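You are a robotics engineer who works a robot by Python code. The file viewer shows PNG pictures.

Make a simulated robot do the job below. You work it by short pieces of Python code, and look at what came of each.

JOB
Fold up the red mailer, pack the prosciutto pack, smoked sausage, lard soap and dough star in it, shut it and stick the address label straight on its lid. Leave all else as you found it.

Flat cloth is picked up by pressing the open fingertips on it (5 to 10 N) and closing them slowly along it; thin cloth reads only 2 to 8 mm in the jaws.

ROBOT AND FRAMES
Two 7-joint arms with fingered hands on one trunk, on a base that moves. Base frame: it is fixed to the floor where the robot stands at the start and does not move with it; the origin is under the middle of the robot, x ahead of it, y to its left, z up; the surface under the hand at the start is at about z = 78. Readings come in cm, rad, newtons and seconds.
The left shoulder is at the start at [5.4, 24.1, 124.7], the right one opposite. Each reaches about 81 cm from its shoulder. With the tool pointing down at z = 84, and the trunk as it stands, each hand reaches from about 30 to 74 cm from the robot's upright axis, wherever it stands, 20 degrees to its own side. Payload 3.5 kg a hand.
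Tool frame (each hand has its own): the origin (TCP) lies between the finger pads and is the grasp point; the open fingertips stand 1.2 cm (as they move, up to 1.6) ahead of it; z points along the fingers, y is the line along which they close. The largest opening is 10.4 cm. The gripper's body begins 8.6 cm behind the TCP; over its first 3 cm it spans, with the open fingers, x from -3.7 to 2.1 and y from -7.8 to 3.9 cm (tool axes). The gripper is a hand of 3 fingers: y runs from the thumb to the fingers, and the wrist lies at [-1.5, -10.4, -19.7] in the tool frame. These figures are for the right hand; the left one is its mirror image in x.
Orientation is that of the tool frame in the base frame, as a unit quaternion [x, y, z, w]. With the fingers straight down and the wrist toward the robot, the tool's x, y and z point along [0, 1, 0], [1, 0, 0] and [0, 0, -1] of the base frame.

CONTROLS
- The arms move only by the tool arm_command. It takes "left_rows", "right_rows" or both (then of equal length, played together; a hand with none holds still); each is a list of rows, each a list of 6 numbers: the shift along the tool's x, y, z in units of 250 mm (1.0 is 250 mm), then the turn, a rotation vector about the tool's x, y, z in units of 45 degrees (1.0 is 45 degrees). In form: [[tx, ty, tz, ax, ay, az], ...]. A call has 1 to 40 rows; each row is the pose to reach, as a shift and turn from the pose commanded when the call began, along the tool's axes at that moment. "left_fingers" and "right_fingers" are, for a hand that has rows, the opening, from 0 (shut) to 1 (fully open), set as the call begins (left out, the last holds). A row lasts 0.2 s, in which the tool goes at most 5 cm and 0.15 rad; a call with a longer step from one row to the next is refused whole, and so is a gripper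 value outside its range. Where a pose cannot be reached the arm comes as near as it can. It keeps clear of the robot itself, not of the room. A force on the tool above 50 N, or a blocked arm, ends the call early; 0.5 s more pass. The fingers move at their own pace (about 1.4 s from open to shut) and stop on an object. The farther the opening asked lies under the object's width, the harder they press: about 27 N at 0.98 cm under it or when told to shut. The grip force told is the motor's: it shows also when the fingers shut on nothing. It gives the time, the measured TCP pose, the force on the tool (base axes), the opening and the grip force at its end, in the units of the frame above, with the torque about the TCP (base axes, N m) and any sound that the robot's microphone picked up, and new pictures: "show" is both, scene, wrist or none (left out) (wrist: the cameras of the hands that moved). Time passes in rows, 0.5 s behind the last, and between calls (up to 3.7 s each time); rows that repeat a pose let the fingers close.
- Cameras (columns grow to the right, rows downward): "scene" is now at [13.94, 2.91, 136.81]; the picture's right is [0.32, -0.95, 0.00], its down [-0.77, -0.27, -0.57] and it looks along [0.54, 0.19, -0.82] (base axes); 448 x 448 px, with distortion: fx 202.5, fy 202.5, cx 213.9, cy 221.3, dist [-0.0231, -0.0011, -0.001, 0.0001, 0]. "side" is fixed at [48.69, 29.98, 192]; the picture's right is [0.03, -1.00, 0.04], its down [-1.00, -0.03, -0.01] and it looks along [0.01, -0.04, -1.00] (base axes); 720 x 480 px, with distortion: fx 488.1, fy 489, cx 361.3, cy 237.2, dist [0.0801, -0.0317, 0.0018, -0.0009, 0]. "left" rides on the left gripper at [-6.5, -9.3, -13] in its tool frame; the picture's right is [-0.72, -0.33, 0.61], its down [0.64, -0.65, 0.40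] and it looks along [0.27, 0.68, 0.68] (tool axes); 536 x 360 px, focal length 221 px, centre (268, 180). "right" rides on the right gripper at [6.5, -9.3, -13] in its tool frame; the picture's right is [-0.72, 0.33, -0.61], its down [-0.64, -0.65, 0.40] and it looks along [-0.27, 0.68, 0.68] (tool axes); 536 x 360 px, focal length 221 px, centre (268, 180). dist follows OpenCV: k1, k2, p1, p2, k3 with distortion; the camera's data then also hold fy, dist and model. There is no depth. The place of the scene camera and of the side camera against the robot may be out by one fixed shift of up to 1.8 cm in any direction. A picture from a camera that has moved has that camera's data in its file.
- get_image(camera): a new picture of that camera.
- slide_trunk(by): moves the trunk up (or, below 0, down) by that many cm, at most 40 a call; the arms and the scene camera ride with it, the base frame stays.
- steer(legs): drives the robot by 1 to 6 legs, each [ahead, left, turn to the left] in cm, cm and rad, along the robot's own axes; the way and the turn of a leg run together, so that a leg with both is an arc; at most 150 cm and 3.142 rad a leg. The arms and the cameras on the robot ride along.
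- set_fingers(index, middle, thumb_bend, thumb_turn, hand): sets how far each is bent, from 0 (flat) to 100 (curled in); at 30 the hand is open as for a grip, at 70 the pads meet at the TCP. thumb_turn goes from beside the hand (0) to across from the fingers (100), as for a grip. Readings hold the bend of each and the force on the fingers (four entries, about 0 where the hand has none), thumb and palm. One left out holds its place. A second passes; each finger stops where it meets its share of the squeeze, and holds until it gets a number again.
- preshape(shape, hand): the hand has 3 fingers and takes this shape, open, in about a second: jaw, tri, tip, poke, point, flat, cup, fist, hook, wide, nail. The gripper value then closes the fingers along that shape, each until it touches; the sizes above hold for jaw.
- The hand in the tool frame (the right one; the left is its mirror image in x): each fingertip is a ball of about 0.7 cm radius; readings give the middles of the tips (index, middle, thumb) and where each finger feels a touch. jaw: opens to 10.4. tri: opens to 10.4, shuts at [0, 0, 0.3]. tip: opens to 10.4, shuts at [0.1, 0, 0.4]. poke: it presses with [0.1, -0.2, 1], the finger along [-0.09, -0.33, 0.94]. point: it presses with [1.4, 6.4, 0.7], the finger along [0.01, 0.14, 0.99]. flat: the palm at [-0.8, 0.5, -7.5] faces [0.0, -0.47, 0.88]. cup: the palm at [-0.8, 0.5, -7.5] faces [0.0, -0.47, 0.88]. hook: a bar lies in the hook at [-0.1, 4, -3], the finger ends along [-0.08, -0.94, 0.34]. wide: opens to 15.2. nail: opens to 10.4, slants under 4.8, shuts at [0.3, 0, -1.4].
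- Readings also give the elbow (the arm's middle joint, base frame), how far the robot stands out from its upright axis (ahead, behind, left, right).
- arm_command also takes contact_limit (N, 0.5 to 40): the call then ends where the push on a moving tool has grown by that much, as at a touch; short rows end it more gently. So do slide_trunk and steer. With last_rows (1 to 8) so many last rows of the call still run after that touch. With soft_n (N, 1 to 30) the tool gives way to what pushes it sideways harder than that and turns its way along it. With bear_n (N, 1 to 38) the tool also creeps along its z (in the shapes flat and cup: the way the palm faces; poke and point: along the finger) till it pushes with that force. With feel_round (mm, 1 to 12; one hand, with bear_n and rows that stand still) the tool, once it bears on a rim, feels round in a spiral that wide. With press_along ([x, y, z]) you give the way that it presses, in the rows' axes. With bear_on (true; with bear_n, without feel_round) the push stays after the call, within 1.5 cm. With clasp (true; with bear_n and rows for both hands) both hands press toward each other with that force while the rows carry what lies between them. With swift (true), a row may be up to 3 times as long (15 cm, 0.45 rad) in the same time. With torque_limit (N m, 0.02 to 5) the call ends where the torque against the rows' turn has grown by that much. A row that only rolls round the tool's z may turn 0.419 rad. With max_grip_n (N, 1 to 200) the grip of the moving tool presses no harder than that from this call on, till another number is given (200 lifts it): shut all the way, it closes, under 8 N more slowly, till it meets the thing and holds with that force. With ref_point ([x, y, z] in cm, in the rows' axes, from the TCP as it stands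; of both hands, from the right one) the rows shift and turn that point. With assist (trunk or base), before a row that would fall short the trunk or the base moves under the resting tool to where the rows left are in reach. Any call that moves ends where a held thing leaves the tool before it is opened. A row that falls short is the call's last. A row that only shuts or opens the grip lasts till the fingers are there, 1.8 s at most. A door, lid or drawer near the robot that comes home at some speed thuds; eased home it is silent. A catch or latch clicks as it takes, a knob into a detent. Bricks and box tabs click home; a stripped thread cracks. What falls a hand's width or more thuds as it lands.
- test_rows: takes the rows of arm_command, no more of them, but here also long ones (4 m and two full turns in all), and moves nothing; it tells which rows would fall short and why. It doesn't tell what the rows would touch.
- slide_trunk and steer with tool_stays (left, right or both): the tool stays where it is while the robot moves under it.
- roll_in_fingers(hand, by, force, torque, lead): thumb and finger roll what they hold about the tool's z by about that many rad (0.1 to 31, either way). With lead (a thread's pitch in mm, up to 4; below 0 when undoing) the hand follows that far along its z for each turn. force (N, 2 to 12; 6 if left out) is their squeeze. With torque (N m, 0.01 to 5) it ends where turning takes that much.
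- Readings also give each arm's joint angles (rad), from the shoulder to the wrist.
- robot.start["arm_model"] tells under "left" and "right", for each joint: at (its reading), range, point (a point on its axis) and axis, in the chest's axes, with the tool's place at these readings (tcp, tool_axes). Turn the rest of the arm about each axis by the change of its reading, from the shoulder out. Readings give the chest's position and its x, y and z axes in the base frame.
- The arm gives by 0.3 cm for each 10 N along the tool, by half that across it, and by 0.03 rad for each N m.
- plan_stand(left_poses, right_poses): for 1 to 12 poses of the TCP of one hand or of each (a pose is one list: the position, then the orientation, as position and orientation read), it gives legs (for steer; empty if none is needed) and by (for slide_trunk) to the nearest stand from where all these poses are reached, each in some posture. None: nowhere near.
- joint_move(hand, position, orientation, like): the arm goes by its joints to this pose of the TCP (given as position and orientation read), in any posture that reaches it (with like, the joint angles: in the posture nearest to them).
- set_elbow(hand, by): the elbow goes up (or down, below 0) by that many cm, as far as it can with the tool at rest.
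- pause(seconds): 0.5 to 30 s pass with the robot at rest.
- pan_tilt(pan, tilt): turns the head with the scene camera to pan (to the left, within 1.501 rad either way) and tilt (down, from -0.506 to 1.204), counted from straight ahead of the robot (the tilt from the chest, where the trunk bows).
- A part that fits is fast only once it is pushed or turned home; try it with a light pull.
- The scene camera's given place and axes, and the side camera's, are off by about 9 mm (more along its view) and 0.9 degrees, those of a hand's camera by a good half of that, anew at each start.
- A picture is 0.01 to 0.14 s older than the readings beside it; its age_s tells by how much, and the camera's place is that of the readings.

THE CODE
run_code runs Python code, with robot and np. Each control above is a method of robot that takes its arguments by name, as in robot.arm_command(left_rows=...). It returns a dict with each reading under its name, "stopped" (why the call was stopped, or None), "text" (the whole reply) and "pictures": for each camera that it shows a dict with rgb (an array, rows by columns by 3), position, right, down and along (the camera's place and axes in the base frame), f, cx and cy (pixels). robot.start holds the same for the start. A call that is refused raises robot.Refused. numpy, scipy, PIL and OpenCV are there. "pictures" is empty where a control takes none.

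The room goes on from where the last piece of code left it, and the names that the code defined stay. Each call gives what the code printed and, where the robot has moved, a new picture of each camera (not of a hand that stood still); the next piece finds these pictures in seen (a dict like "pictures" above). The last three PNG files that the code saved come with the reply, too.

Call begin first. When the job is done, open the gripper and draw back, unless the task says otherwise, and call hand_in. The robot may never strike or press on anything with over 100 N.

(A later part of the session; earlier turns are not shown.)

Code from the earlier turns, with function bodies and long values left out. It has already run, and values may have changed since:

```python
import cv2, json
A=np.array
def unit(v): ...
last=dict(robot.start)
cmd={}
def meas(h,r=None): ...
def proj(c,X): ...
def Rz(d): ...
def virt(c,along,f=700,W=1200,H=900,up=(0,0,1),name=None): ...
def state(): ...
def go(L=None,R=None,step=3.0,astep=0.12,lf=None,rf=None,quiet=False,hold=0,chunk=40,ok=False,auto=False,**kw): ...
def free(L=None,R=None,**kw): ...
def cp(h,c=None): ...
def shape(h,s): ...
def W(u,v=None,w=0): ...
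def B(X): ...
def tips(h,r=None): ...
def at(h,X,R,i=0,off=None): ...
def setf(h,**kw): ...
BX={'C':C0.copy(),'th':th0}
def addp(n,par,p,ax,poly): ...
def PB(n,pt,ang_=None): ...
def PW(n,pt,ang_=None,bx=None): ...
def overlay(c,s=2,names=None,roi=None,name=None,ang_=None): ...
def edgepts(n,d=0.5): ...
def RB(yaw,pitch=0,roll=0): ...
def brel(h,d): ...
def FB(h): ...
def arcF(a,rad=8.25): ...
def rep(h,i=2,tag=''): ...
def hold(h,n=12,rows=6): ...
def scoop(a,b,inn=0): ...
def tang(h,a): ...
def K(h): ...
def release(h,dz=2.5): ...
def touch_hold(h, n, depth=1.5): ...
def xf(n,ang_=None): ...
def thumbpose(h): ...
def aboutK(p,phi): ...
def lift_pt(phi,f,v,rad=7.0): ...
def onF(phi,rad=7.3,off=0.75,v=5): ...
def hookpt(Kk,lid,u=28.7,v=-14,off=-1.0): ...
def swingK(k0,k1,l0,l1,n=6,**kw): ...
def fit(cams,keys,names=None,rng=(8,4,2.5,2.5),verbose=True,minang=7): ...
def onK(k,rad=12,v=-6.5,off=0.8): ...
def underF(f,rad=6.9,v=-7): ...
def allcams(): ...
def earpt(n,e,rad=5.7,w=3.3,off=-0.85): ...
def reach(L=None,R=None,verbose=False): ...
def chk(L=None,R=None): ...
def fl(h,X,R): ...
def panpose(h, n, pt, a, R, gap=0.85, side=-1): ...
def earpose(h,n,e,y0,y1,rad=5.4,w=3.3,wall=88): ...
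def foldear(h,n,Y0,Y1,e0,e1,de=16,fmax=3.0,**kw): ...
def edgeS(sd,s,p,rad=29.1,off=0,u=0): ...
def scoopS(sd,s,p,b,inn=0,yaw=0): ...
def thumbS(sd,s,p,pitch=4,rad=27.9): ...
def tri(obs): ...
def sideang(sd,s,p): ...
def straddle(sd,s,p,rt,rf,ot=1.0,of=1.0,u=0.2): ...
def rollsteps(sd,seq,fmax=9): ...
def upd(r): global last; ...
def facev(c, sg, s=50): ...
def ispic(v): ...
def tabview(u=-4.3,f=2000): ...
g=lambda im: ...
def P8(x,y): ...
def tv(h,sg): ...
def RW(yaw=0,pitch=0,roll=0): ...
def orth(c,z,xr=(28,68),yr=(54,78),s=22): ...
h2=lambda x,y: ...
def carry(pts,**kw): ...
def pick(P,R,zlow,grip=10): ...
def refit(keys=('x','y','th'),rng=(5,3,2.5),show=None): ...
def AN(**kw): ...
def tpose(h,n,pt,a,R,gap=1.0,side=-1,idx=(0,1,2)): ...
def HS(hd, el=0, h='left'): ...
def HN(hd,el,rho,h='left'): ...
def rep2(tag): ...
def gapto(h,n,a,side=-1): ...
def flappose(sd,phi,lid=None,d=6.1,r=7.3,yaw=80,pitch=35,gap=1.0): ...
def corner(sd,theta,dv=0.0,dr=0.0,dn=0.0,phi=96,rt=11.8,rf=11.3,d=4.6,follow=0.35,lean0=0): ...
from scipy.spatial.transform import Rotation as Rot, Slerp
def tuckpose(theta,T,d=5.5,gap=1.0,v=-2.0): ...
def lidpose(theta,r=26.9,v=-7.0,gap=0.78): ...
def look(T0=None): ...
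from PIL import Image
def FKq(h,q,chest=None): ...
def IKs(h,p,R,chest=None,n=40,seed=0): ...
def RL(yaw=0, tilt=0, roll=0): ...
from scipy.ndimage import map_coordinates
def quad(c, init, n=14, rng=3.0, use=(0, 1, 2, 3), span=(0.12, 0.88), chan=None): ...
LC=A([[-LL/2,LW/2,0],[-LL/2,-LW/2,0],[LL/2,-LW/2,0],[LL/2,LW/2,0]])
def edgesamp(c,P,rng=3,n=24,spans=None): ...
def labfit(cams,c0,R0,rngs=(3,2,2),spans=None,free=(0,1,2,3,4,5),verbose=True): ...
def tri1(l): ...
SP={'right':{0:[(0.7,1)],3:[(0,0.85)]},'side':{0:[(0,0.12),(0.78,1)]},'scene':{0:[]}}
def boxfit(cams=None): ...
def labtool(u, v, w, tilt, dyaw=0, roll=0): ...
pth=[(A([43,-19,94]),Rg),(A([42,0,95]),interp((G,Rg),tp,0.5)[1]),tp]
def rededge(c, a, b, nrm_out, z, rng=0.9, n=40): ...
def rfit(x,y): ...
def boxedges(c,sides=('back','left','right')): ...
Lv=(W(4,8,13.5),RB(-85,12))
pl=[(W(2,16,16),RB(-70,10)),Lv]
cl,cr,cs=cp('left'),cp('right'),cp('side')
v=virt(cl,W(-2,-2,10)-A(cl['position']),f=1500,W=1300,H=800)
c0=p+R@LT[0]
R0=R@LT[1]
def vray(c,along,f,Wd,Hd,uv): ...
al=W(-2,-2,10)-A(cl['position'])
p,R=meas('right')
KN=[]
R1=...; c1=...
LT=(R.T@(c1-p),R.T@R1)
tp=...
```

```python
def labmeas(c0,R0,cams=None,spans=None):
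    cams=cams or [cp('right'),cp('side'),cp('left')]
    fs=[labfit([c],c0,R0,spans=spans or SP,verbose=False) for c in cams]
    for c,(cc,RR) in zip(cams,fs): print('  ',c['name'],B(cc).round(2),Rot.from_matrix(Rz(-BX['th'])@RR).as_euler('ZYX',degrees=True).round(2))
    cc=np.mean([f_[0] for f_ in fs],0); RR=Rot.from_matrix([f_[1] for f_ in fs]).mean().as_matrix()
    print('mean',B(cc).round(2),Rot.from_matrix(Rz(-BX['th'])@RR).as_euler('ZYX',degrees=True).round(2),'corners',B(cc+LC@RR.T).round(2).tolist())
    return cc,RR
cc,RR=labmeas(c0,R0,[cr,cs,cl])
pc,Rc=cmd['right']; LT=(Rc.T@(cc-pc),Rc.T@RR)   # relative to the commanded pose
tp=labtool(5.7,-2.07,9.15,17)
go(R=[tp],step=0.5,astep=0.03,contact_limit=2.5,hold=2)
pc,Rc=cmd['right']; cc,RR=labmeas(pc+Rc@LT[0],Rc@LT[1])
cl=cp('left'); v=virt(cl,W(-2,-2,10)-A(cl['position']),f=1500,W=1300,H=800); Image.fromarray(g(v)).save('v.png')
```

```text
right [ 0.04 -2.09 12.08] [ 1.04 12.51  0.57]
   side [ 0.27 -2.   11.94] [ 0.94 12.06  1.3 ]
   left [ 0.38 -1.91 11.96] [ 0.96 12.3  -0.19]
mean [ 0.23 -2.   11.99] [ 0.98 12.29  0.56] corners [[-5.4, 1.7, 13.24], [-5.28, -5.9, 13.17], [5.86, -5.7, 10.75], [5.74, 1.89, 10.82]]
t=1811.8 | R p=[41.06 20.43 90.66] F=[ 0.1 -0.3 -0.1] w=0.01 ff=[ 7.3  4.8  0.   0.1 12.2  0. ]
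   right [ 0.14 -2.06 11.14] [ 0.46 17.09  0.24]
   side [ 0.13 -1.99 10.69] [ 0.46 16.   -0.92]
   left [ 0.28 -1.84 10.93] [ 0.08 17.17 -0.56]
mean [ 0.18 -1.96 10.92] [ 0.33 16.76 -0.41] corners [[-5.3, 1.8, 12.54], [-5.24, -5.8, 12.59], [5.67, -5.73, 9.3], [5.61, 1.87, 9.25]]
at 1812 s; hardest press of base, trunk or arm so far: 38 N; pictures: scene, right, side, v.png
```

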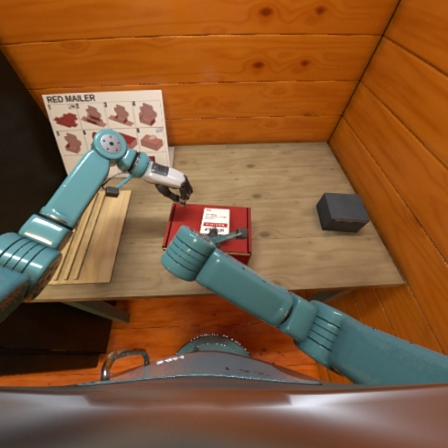

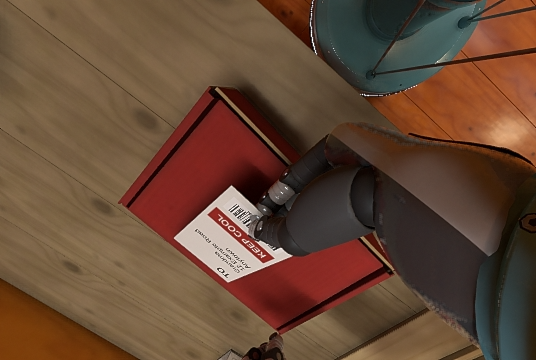

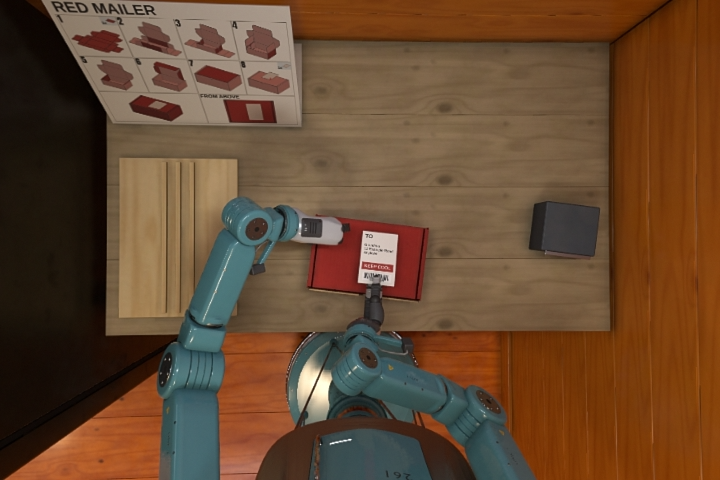

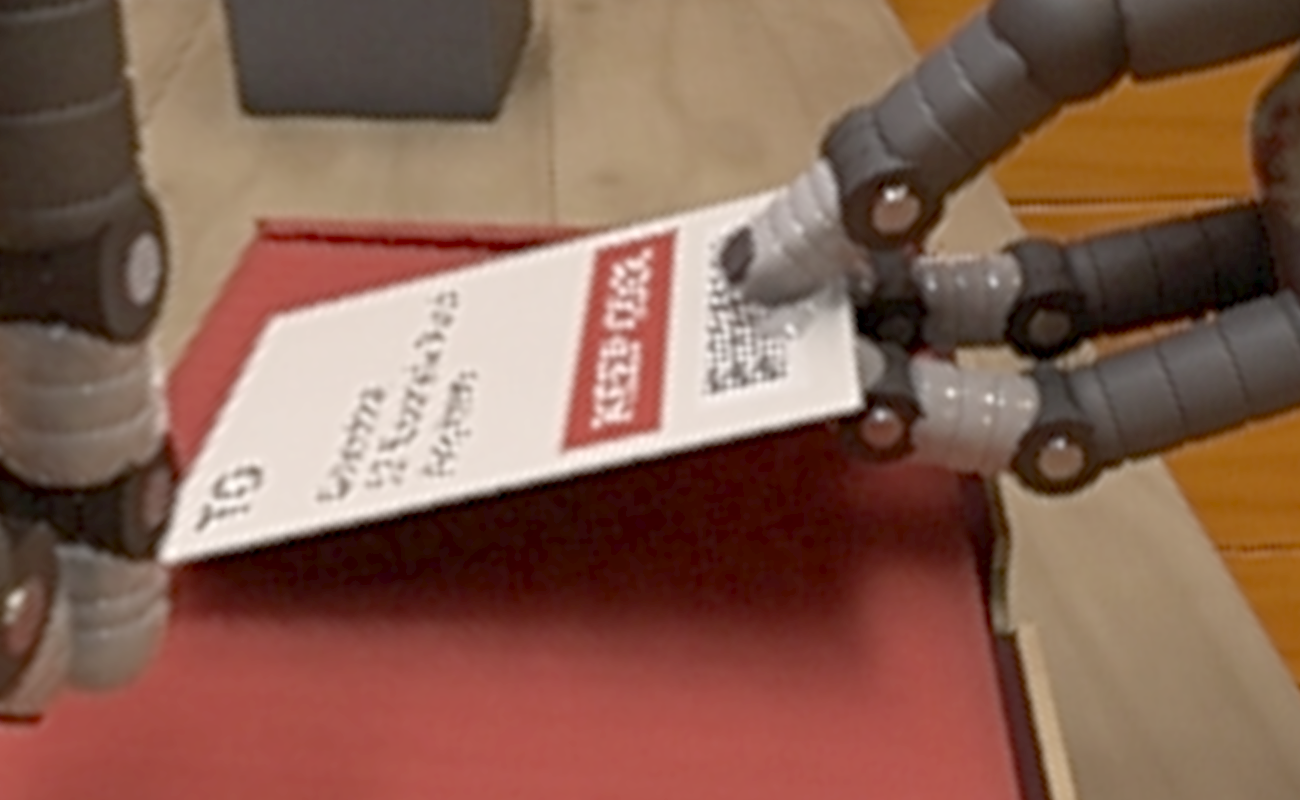

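```python
pc,Rc=cmd['right']; LT=(Rc.T@(cc-pc),Rc.T@RR)
go(R=[labtool(5.7,-2.07,9.1,17.5)],step=0.5,astep=0.03,hold=1,quiet=True)
tp=labtool(5.7,-2.07,8.15,17.5)
go(R=[tp],step=0.2,astep=0.03,contact_limit=2.0,hold=2)
pc,Rc=cmd['right']; cc,RR=labmeas(pc+Rc@LT[0],Rc@LT[1])
p,R=meas('right'); print('tcp',B(p),'knuckle',B(p+R@A([0.5,3.41,-3.05])), last['right_finger forces'])
cl=cp('left'); v=virt(cl,W(-2,-2,10)-A(cl['position']),f=1500,W=1300,H=800); Image.fromarray(g(v)).save('v.png')
print(last['left_fingertips'],last['left_bend'])
```

```text
t=1814.0 | R p=[41.04 20.3  89.47] F=[-0.2 -0.4 -0.2] w=0.01 ff=[ 7.3  4.8  0.   0.1 12.2  0.1]
   right [ 0.18 -2.3   9.93] [-0.18 17.    0.46]
   side [ 0.22 -2.21  9.61] [-0.3  16.24 -0.6 ]
   left [ 0.36 -2.1   9.85] [-0.59 16.9  -0.29]
mean [ 0.25 -2.2   9.79] [-0.36 16.71 -0.14] corners [[-5.19, 1.63, 11.42], [-5.23, -5.97, 11.44], [5.69, -6.04, 8.16], [5.73, 1.56, 8.15]]
tcp [-4.51 -2.39 11.14] knuckle [-8.68 -3.08  9.32] [7.3, 4.8, 0.0, 0.1, 12.2, 0.1]
[[-0.64, 0.09, 0.28], [1.25, 0.0, 0.19], [0.22, -0.21, 0.15]] [71.0, 72.0, 74.0, 100.0]
at 1814 s; hardest press of base, trunk or arm so far: 38 N; pictures: scene, right, side, v.png
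```

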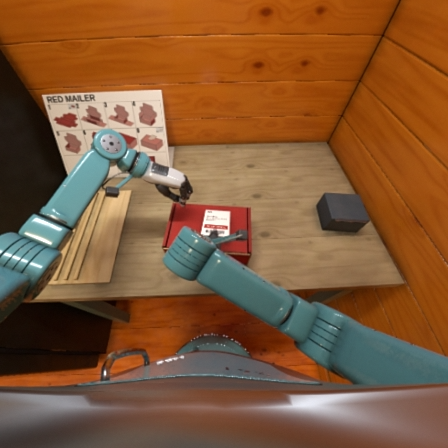

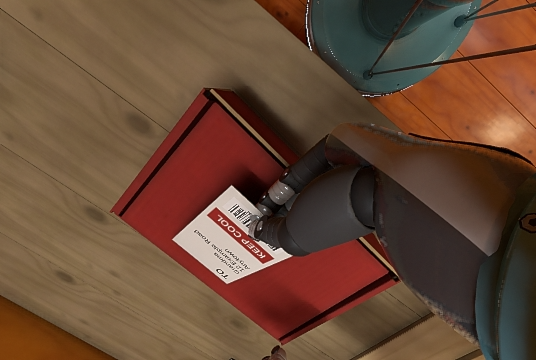

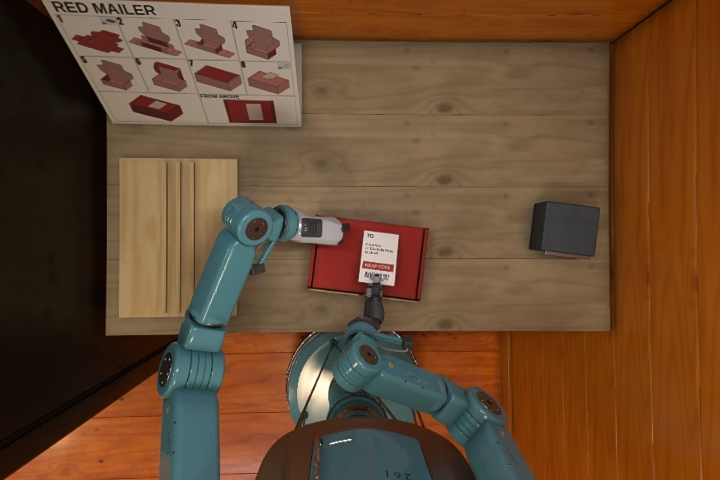

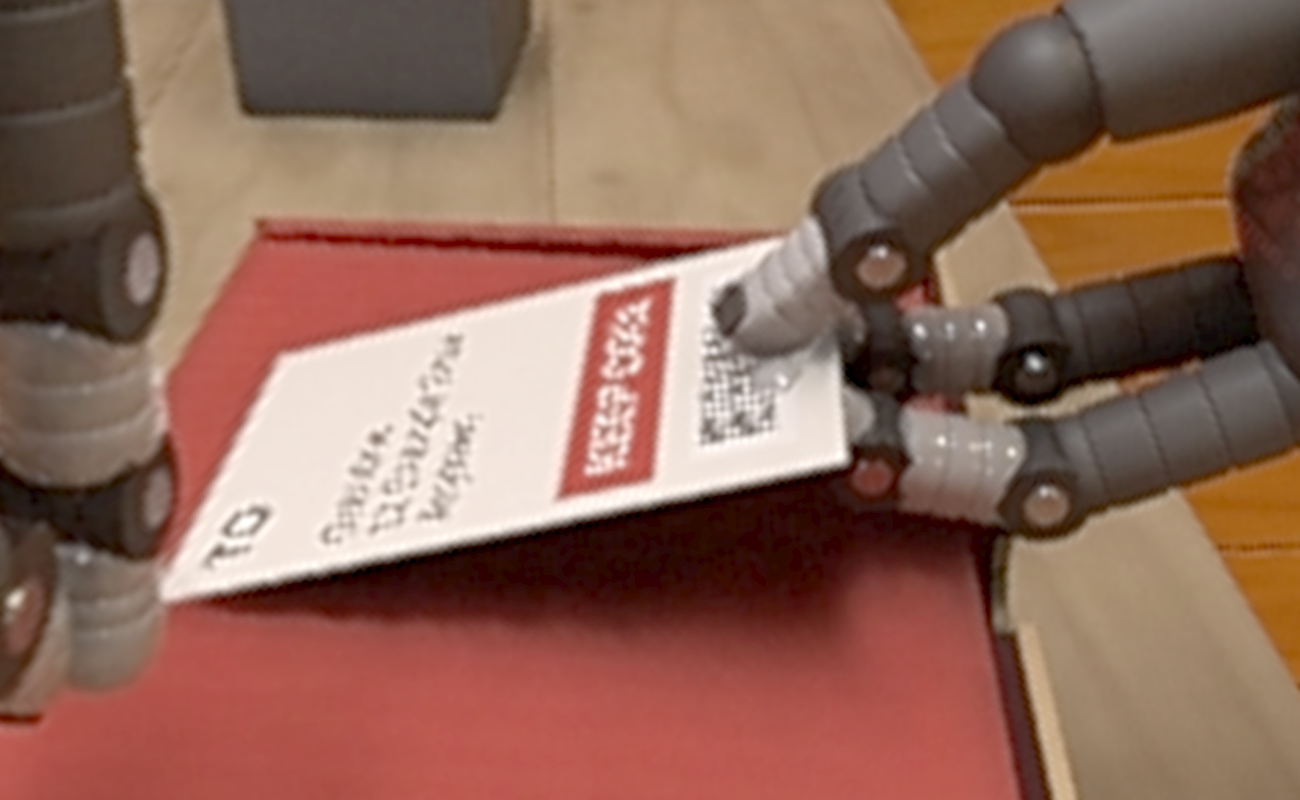

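```python
go(L=[(W(4,8,14.5),RB(-85,19))],lf=0.4,hold=2,quiet=True)
shape('left','poke')
print(last['left_fingertips'],last['left_bend'])
Rp=RB(-85,19)
tgt=at('left',W(3.7,-2.2,11.2),Rp,0)
chk(L=[tgt]); go(L=[at('left',W(3.7,-2.2,13.5),Rp,0),tgt],step=1.2,hold=1)
print(B(tips('left')))
cr=cp('right'); v=virt(cr,W(2,-2,9)-A(cr['position']),f=1200,W=1200,H=800); Image.fromarray(g(v)).save('v.png')
```

```text
left poke bend [65.0, 91.0, 100.0, 93.0] tips [[-0.1, 0.69, 0.5], [0.9, -0.29, -4.46], [-1.2, 0.09, -3.85]] w 0.0
[[-0.1, 0.69, 0.5], [0.9, -0.29, -4.46], [-1.2, 0.09, -3.85]] [65.0, 91.0, 100.0, 93.0]
t=1819.2 | L p=[49.24 20.41 89.64] F=[ 0.4 -0.1  0.7] w=0.00 ff=[0.  0.1 0.  0.  0.  0. ]
[[ 3.39 -1.79 11.11]
 [ 4.38  0.34 15.65]
 [ 2.94  0.17 14.92]]
at 1819 s; hardest press of base, trunk or arm so far: 38 N; pictures: scene, left, side, v.png
```

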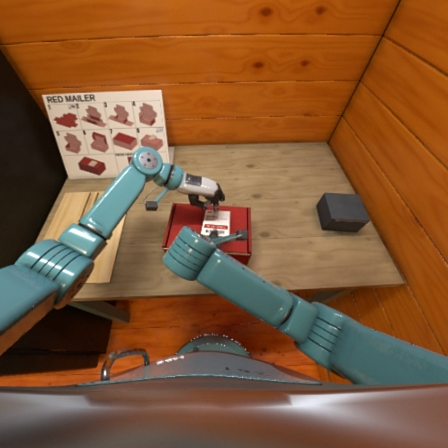

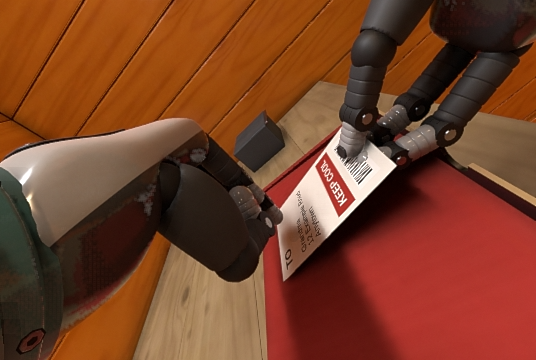

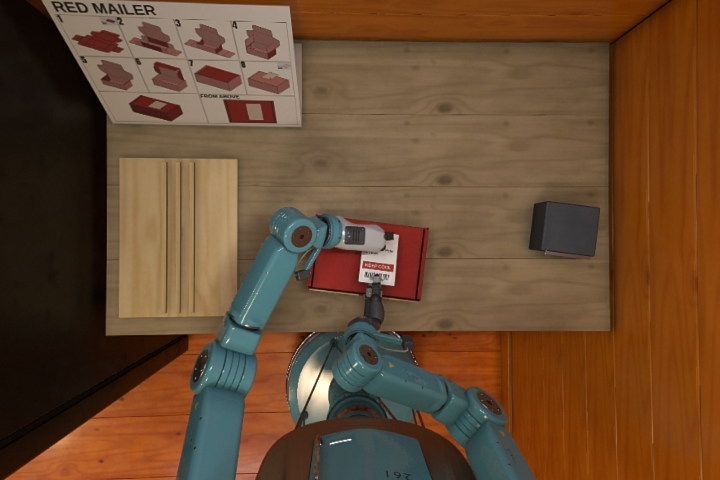

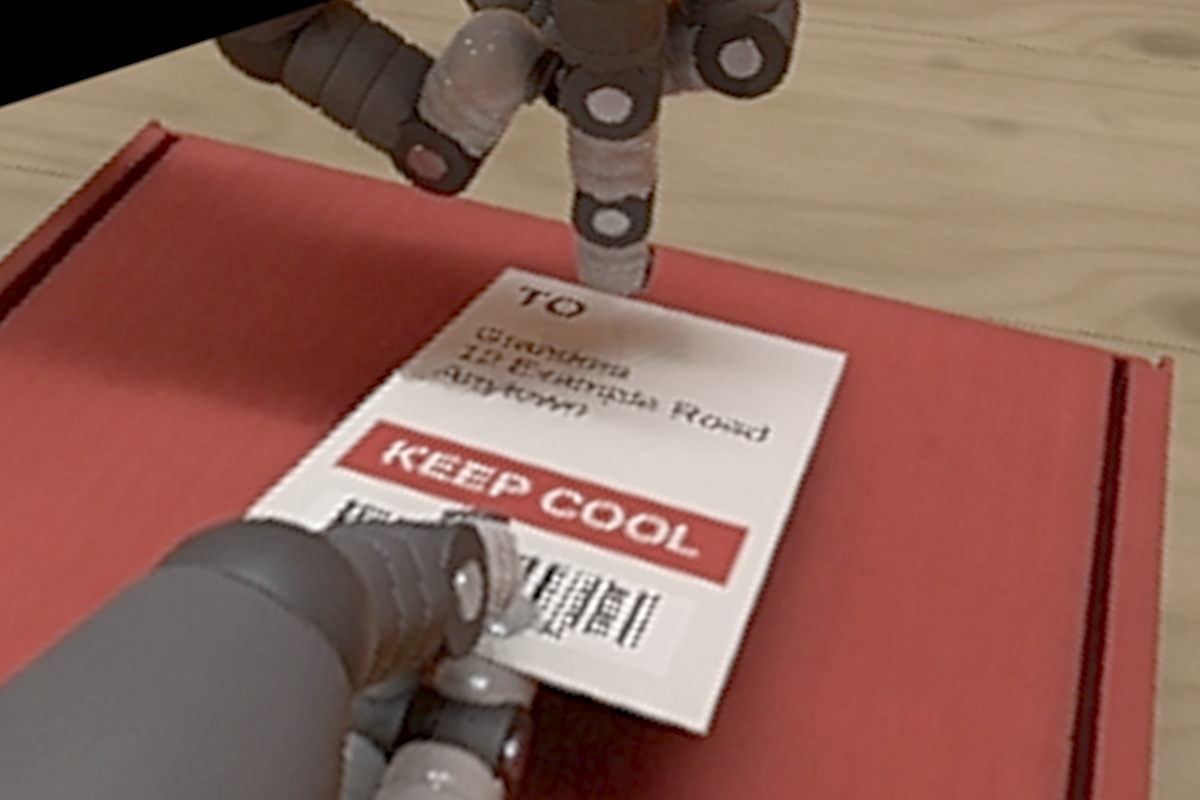

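```python
print(last['left_fingertips'])
go(L=[at('left',W(3.9,-2.2,10.6),Rp,0),at('left',W(3.9,-2.2,9.8),Rp,0)],step=0.4,contact_limit=1.5,hold=1)
print(B(tips('left'))[0])
r=touch_hold('left',2.0)
print(B(tips('left'))[0],last['left_finger forces'],r['text'][:600])
SP2={'right':{0:[(0.7,1)],2:[(0,0.35),(0.8,1)],3:[(0,0.85)]},'side':{0:[(0,0.12),(0.78,1)],2:[],3:[(0.6,1)],1:[(0,0.5)]},'left':{0:[(0,0.3)],2:[(0.7,1)],1:[(0,0.6)],3:[(0.05,1)]}}
cc2,RR2=labmeas(cc,RR,[cp('right'),cp('left')],SP2)
cr=cp('right'); v=virt(cr,W(2,-2,9)-A(cr['position']),f=1200,W=1200,H=800); Image.fromarray(g(v)).save('v.png')
```

```text
[[-0.27, 0.15, 0.27], [0.91, -0.29, -4.68], [-0.54, -0.49, -3.99]]
t=1820.9 | L p=[49.78 20.04 88.3 ] F=[0.  0.5 0.6] w=0.00 ff=[0.  0.  0.  0.  0.1 0. ]
[ 3.97 -2.11  9.77]
t=1823.5 | L p=[49.75 19.87 87.96] F=[-0.1 -0.9  0.3] w=0.00 ff=[1.3 0.  0.  0.  0.1 0.1] ERR 0.38/0.004
[ 3.9  -2.04  9.32] [1.3, 0.0, 0.0, 0.0, 0.1, 0.1] t: 1823.5
left_position: [49.75, 19.87, 87.96]
left_orientation: [0.986, -0.001, 0.001, 0.165]
left_force: [-0.1, -0.9, 0.3]
left_mean force: [0.07, -0.35, 1.13]
left_still pressing with: 2
left_wrist_torque: [-0.02, 0.0, 0.01]
left_width: 0.0
left_gripper_force: 0.0
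left_shape: poke
left_bend: [71.0, 93.0, 100.0, 100.0]
left_finger forces: [1.3, 0.0, 0.0, 0.0, 0.1, 0.1]
left_fingertips: [[-0.3, -0.11, 0.29], [0.91, -0.29, -4.68], [-0.54, -0.49, -3.99]]
left_touch: [[-0.52, 0.11, 0.99], -, -]
left_joint angles: [0.799, 0.084, -0.574, 1.049, 1.333, -1.25, -1.262]
left_elbow: [25.45, 47.38, 103.
   right [ 0.16 -2.27  9.93] [ 0.11 17.15  0.25]
   left [ 0.21 -1.93  9.92] [-0.02 16.98  0.51]
mean [ 0.19 -2.1   9.93] [ 0.05 17.07  0.38] corners [[-5.26, 1.7, 11.62], [-5.26, -5.9, 11.58], [5.63, -5.89, 8.23], [5.64, 1.71, 8.28]]
at 1823 s; hardest press of base, trunk or arm so far: 38 N; pictures: scene, left, side, v.png
```

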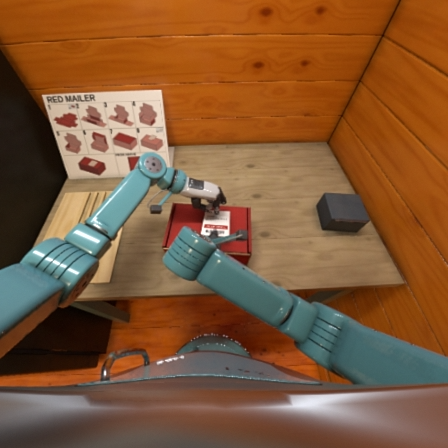

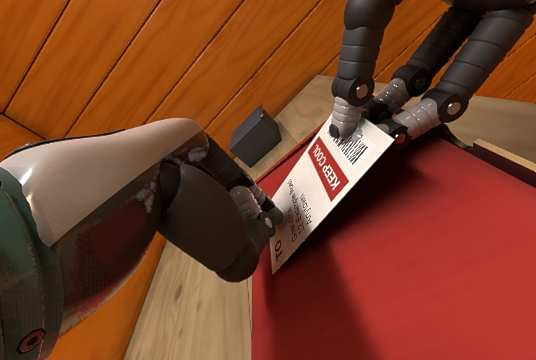

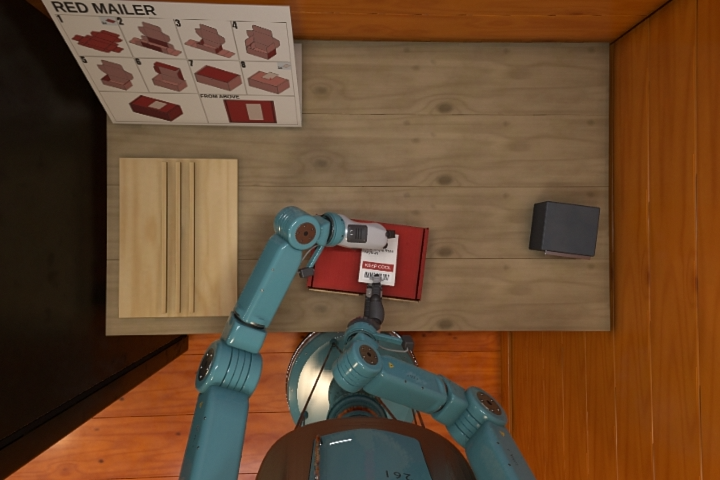

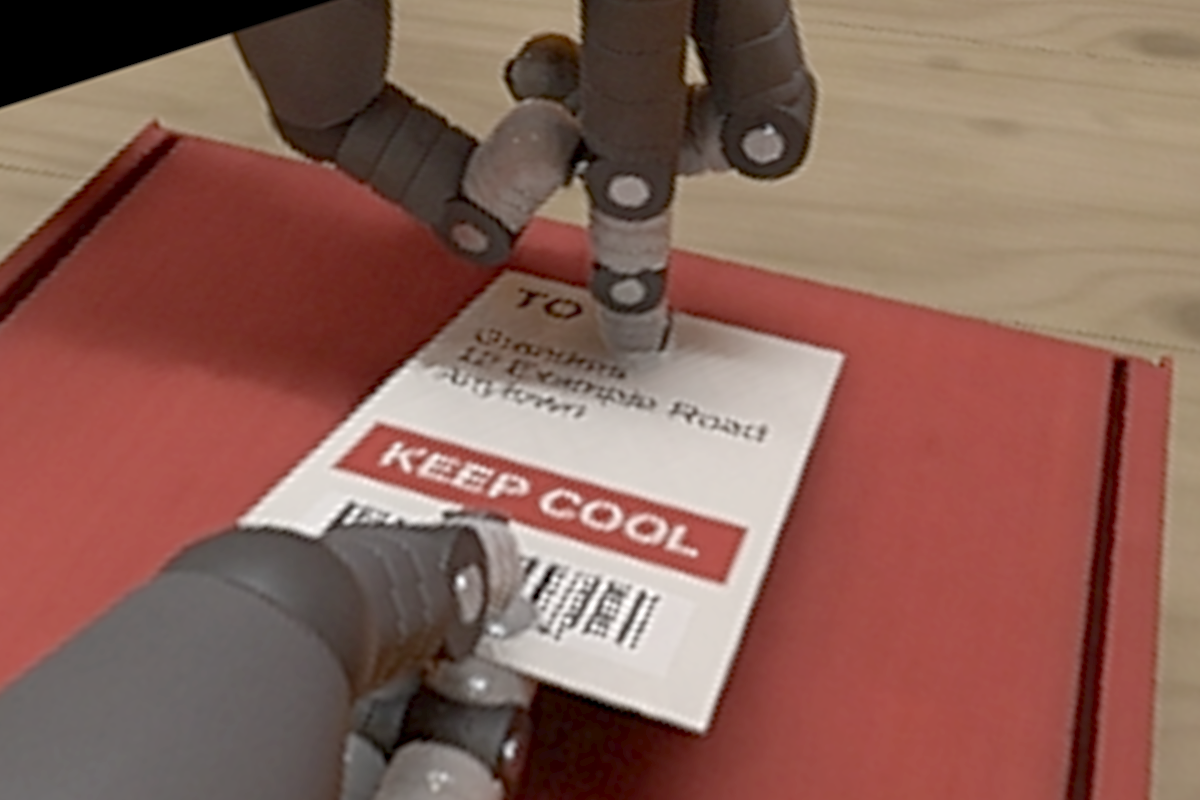

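```python
go(R=[(None,None)],hold=4,rf=0.0,max_grip_n=3,quiet=True,ok=True)
print(last['right_finger forces'],last['left_finger forces'],last['right_fingertips'],last['right_bend'])
r=setf('right',thumb_bend=58)
print(r['stopped'],last['right_finger forces'],last['left_finger forces'],last['right_fingertips'],last['right_bend'],[k for k in r if 'still' in k])
cc2,RR2=labmeas(cc2,RR2,[cp('right'),cp('left')],SP2)
cl=cp('left'); v=virt(cl,W(-2,-2,10)-A(cl['position']),f=900,W=1300,H=800); Image.fromarray(g(v)).save('v.png')
```

```text
[1.7, 1.8, 0.0, 0.0, 2.8, 0.0] [3.0, 0.1, 0.1, 0.0, 0.1, 0.1] [[0.55, 0.55, 0.34], [-1.06, 0.39, 0.42], [0.03, -0.73, 0.2]] [70.0, 71.0, 70.0, 100.0]
None [0.0, 0.2, 0.1, 0.1, 0.1, 0.1] [1.1, 0.1, 0.0, 0.0, 0.1, 0.1] [[0.55, 0.55, 0.34], [-1.08, 0.52, 0.42], [0.08, -1.22, 0.31]] [70.0, 71.0, 68.0, 100.0] ['left_still pressing with']
   right [ 0.05 -2.24 10.  ] [ 0.71 17.87  0.11]
   left [ 0.27 -2.17  9.82] [ 2.09 16.47  0.12]
mean [ 0.16 -2.21  9.91] [ 1.4  17.17  0.12] corners [[-5.38, 1.46, 11.6], [-5.2, -6.14, 11.59], [5.69, -5.87, 8.22], [5.51, 1.73, 8.24]]
at 1826 s; hardest press of base, trunk or arm so far: 38 N; pictures: scene, right, side, v.png
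```

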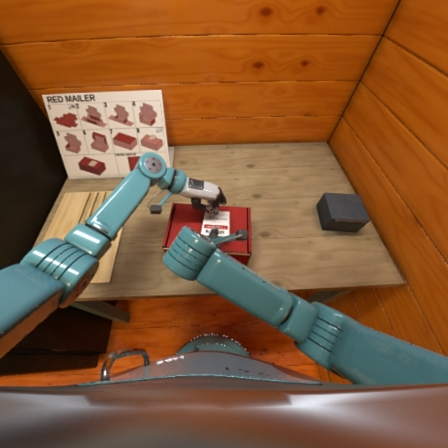

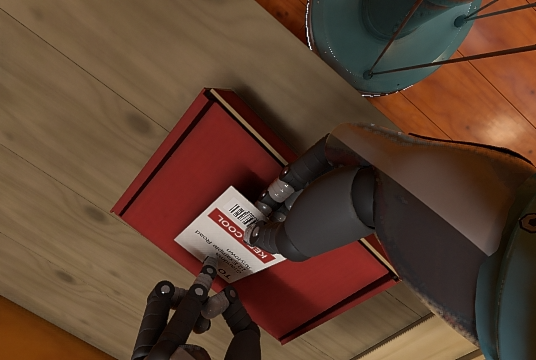

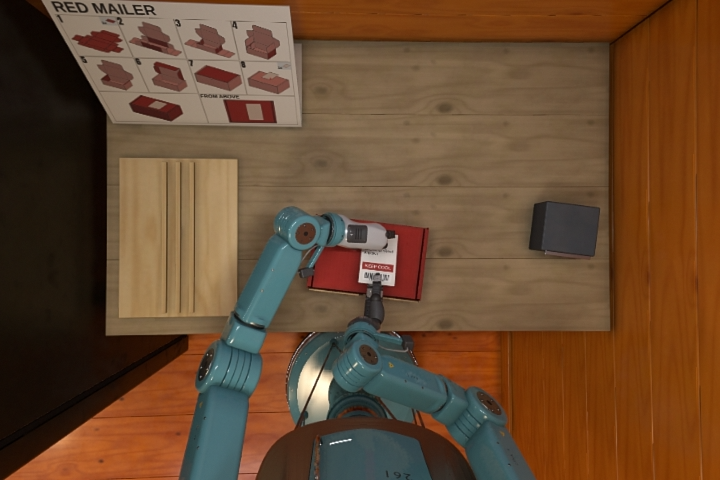

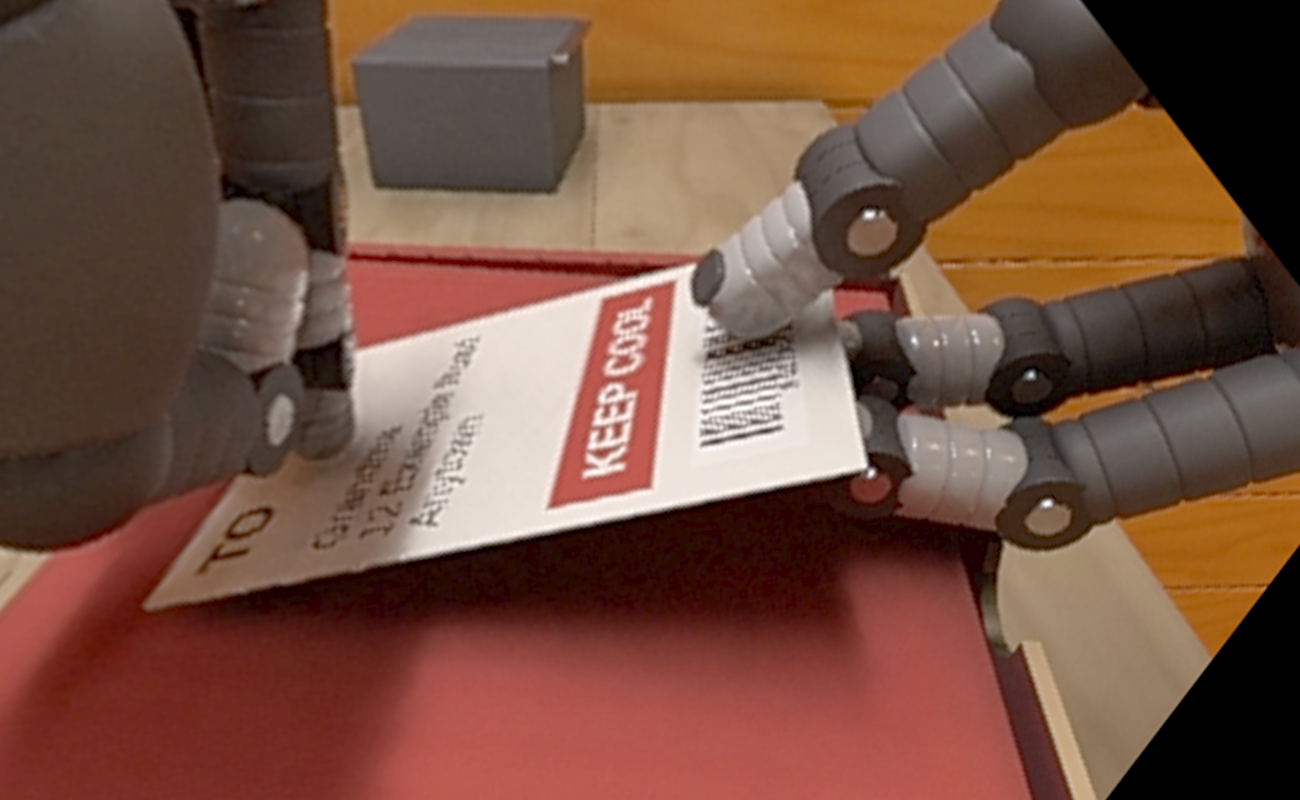

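```python
SP2={'right':{0:[(0.7,1)],2:[(0,0.35),(0.85,1)],3:[(0,0.8)]},'side':{0:[(0,0.15),(0.78,1)],2:[],3:[(0.5,1)],1:[(0,0.6)]},'left':{0:[(0,0.45)],2:[(0.72,1)],1:[(0.05,0.65)],3:[(0.03,1)]}}
for k in range(2):
    r=upd(robot.pause(seconds=0.5)); print(r['t'],B(tips('left'))[0],r['left_finger forces'][0],r['right_finger forces'][:2])
    cams=[cp('right'),cp('left'),cp('side')]
    cc2,RR2=labmeas(cc2,RR2,cams,SP2)
    c3,R3=labfit(cams,cc2,RR2,spans=SP2,verbose=False); print('joint',B(c3),Rot.from_matrix(Rz(-BX['th'])@R3).as_euler('ZYX',degrees=True).round(2))
boxedges(cams[0],('right',)); boxedges(cams[2],('right','back'))
def orthB(c,w,ur=(-10,10),vr=(-14,14),s=40):
    uu=np.arange(ur[1],ur[0],-1/s); vv=np.arange(vr[1],vr[0],-1/s); V,U=np.meshgrid(vv,uu)
    X=np.stack([U,V,np.full_like(U,w)],-1).reshape(-1,3)@Rz(BX['th']).T+BX['C']
    uv=proj(c,X).reshape(*U.shape,2).astype(np.float32); im=g(cv2.remap(c['rgb'],uv[...,0],uv[...,1],cv2.INTER_CUBIC)).copy()
    for u in range(int(ur[0]),int(ur[1])+1,2): im[min(int((ur[1]-u)*s),len(uu)-1),::8]=(0,255,255)
    for v in range(int(vr[0]),int(vr[1])+1,2): im[::8,min(int((vr[1]-v)*s),len(vv)-1)]=(0,255,255)
    return im
Image.fromarray(orthB(cams[0],8.2)).save('o.png')
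```

```text
1826.8 [ 4.02 -2.18  9.39] 1.7 [0.2, 0.4]
   right [ 0.06 -2.26 10.  ] [ 0.72 17.86  0.25]
   left [ 0.24 -2.14  9.81] [ 1.63 16.87  0.18]
   side [-0.81 -2.28  8.81] [-1.9  37.98 -5.21]
mean [-0.17 -2.23  9.54] [ 0.45 24.23 -1.35] corners [[-5.44, 1.53, 11.8], [-5.3, -6.07, 11.96], [5.09, -5.98, 7.28], [4.96, 1.61, 7.12]]
joint [ 0.14 -2.23  9.78] [ 0.54 17.84 -0.44]
1827.3 [ 3.97 -2.32  9.31] 1.3 [0.0, 0.2]
   right [-1.47 -2.28 10.35] [ 2.38 32.08  0.21]
   left [ -1.64 -13.36   3.09] [ -6.86  22.99 -46.66]
   side [-0.88 -2.28  8.81] [-2.09 39.23 -5.41]
mean [-1.33 -5.98  7.42] [ -3.4   32.14 -17.73] corners [[-6.55, -2.04, 9.47], [-5.75, -9.34, 11.43], [3.89, -9.91, 5.36], [3.09, -2.61, 3.4]]
joint [-1.98 -6.18  8.03] [-11.89  27.04 -18.19]
right {'right': (np.float64(-12.53), 'th -5.05', np.float64(0.004))}
side {'back': (np.float64(7.92), 'th -5.31', np.float64(0.035)), 'right': (np.float64(-12.54), 'th -5.23', np.float64(0.015))}
at 1827 s; hardest press of base, trunk or arm so far: 38 N; pictures: scene, right, side, o.png
```

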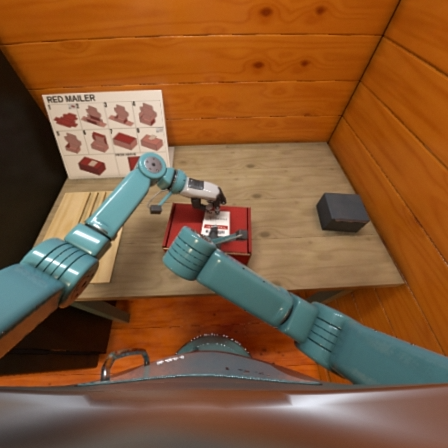

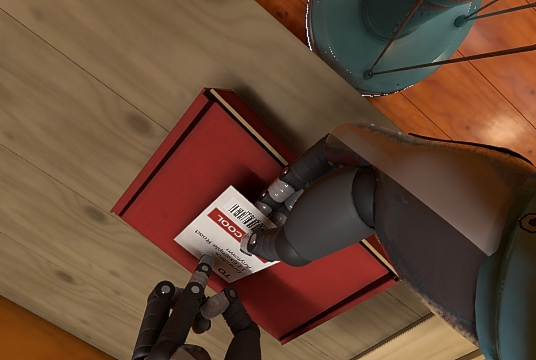

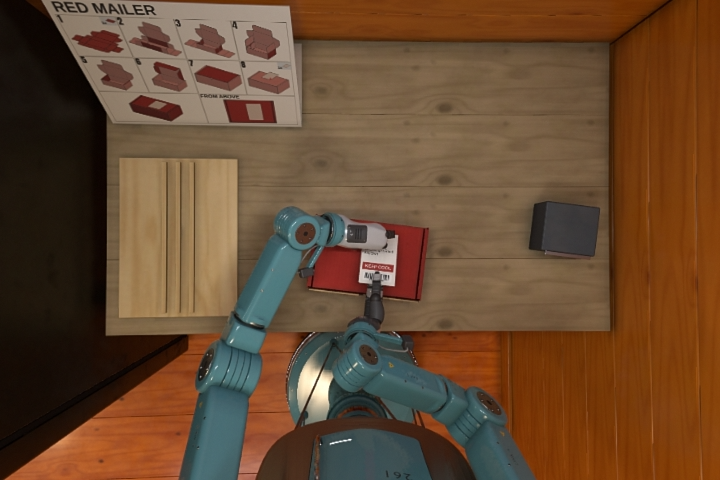

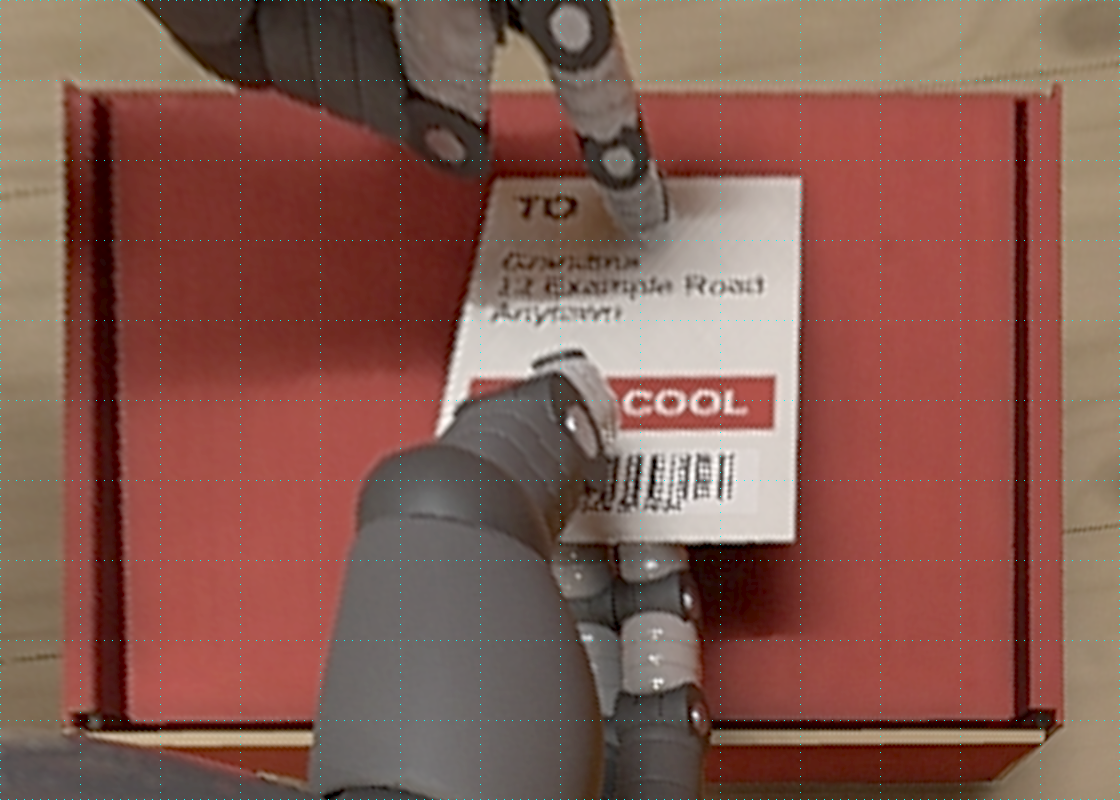

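```python
p0,R0r=cmd['right']; du=Rz(BX['th'])@A([-1,0,0.])
go(R=[(p0+du*1.0,R0r),(p0+du*3.0+A([0,0,-0.1]),R0r)],step=0.2,hold=3,ok=True)
print(last['right_finger forces'],last['left_finger forces'],B(tips('left'))[0])
cr=cp('right'); Image.fromarray(orthB(cr,8.1)).save('o.png')
cl=cp('left'); v=virt(cl,W(-2,-2,10)-A(cl['position']),f=900,W=1300,H=800); Image.fromarray(g(v)).save('v.png')
```

```text
t=1831.4 | R p=[37.92 20.51 89.58] F=[ 0.2  0.  -0.5] w=1.80 ff=[0.  0.  0.1 0.  0.1 0. ] ERR 0.30/0.006
[0.0, 0.0, 0.1, 0.0, 0.1, 0.0] [0.1, 0.0, 0.0, 0.0, 0.1, 0.0] [ 3.87 -1.95  8.54]
at 1831 s; hardest press of base, trunk or arm so far: 38 N; pictures: scene, right, left, side, o.png, v.png
```

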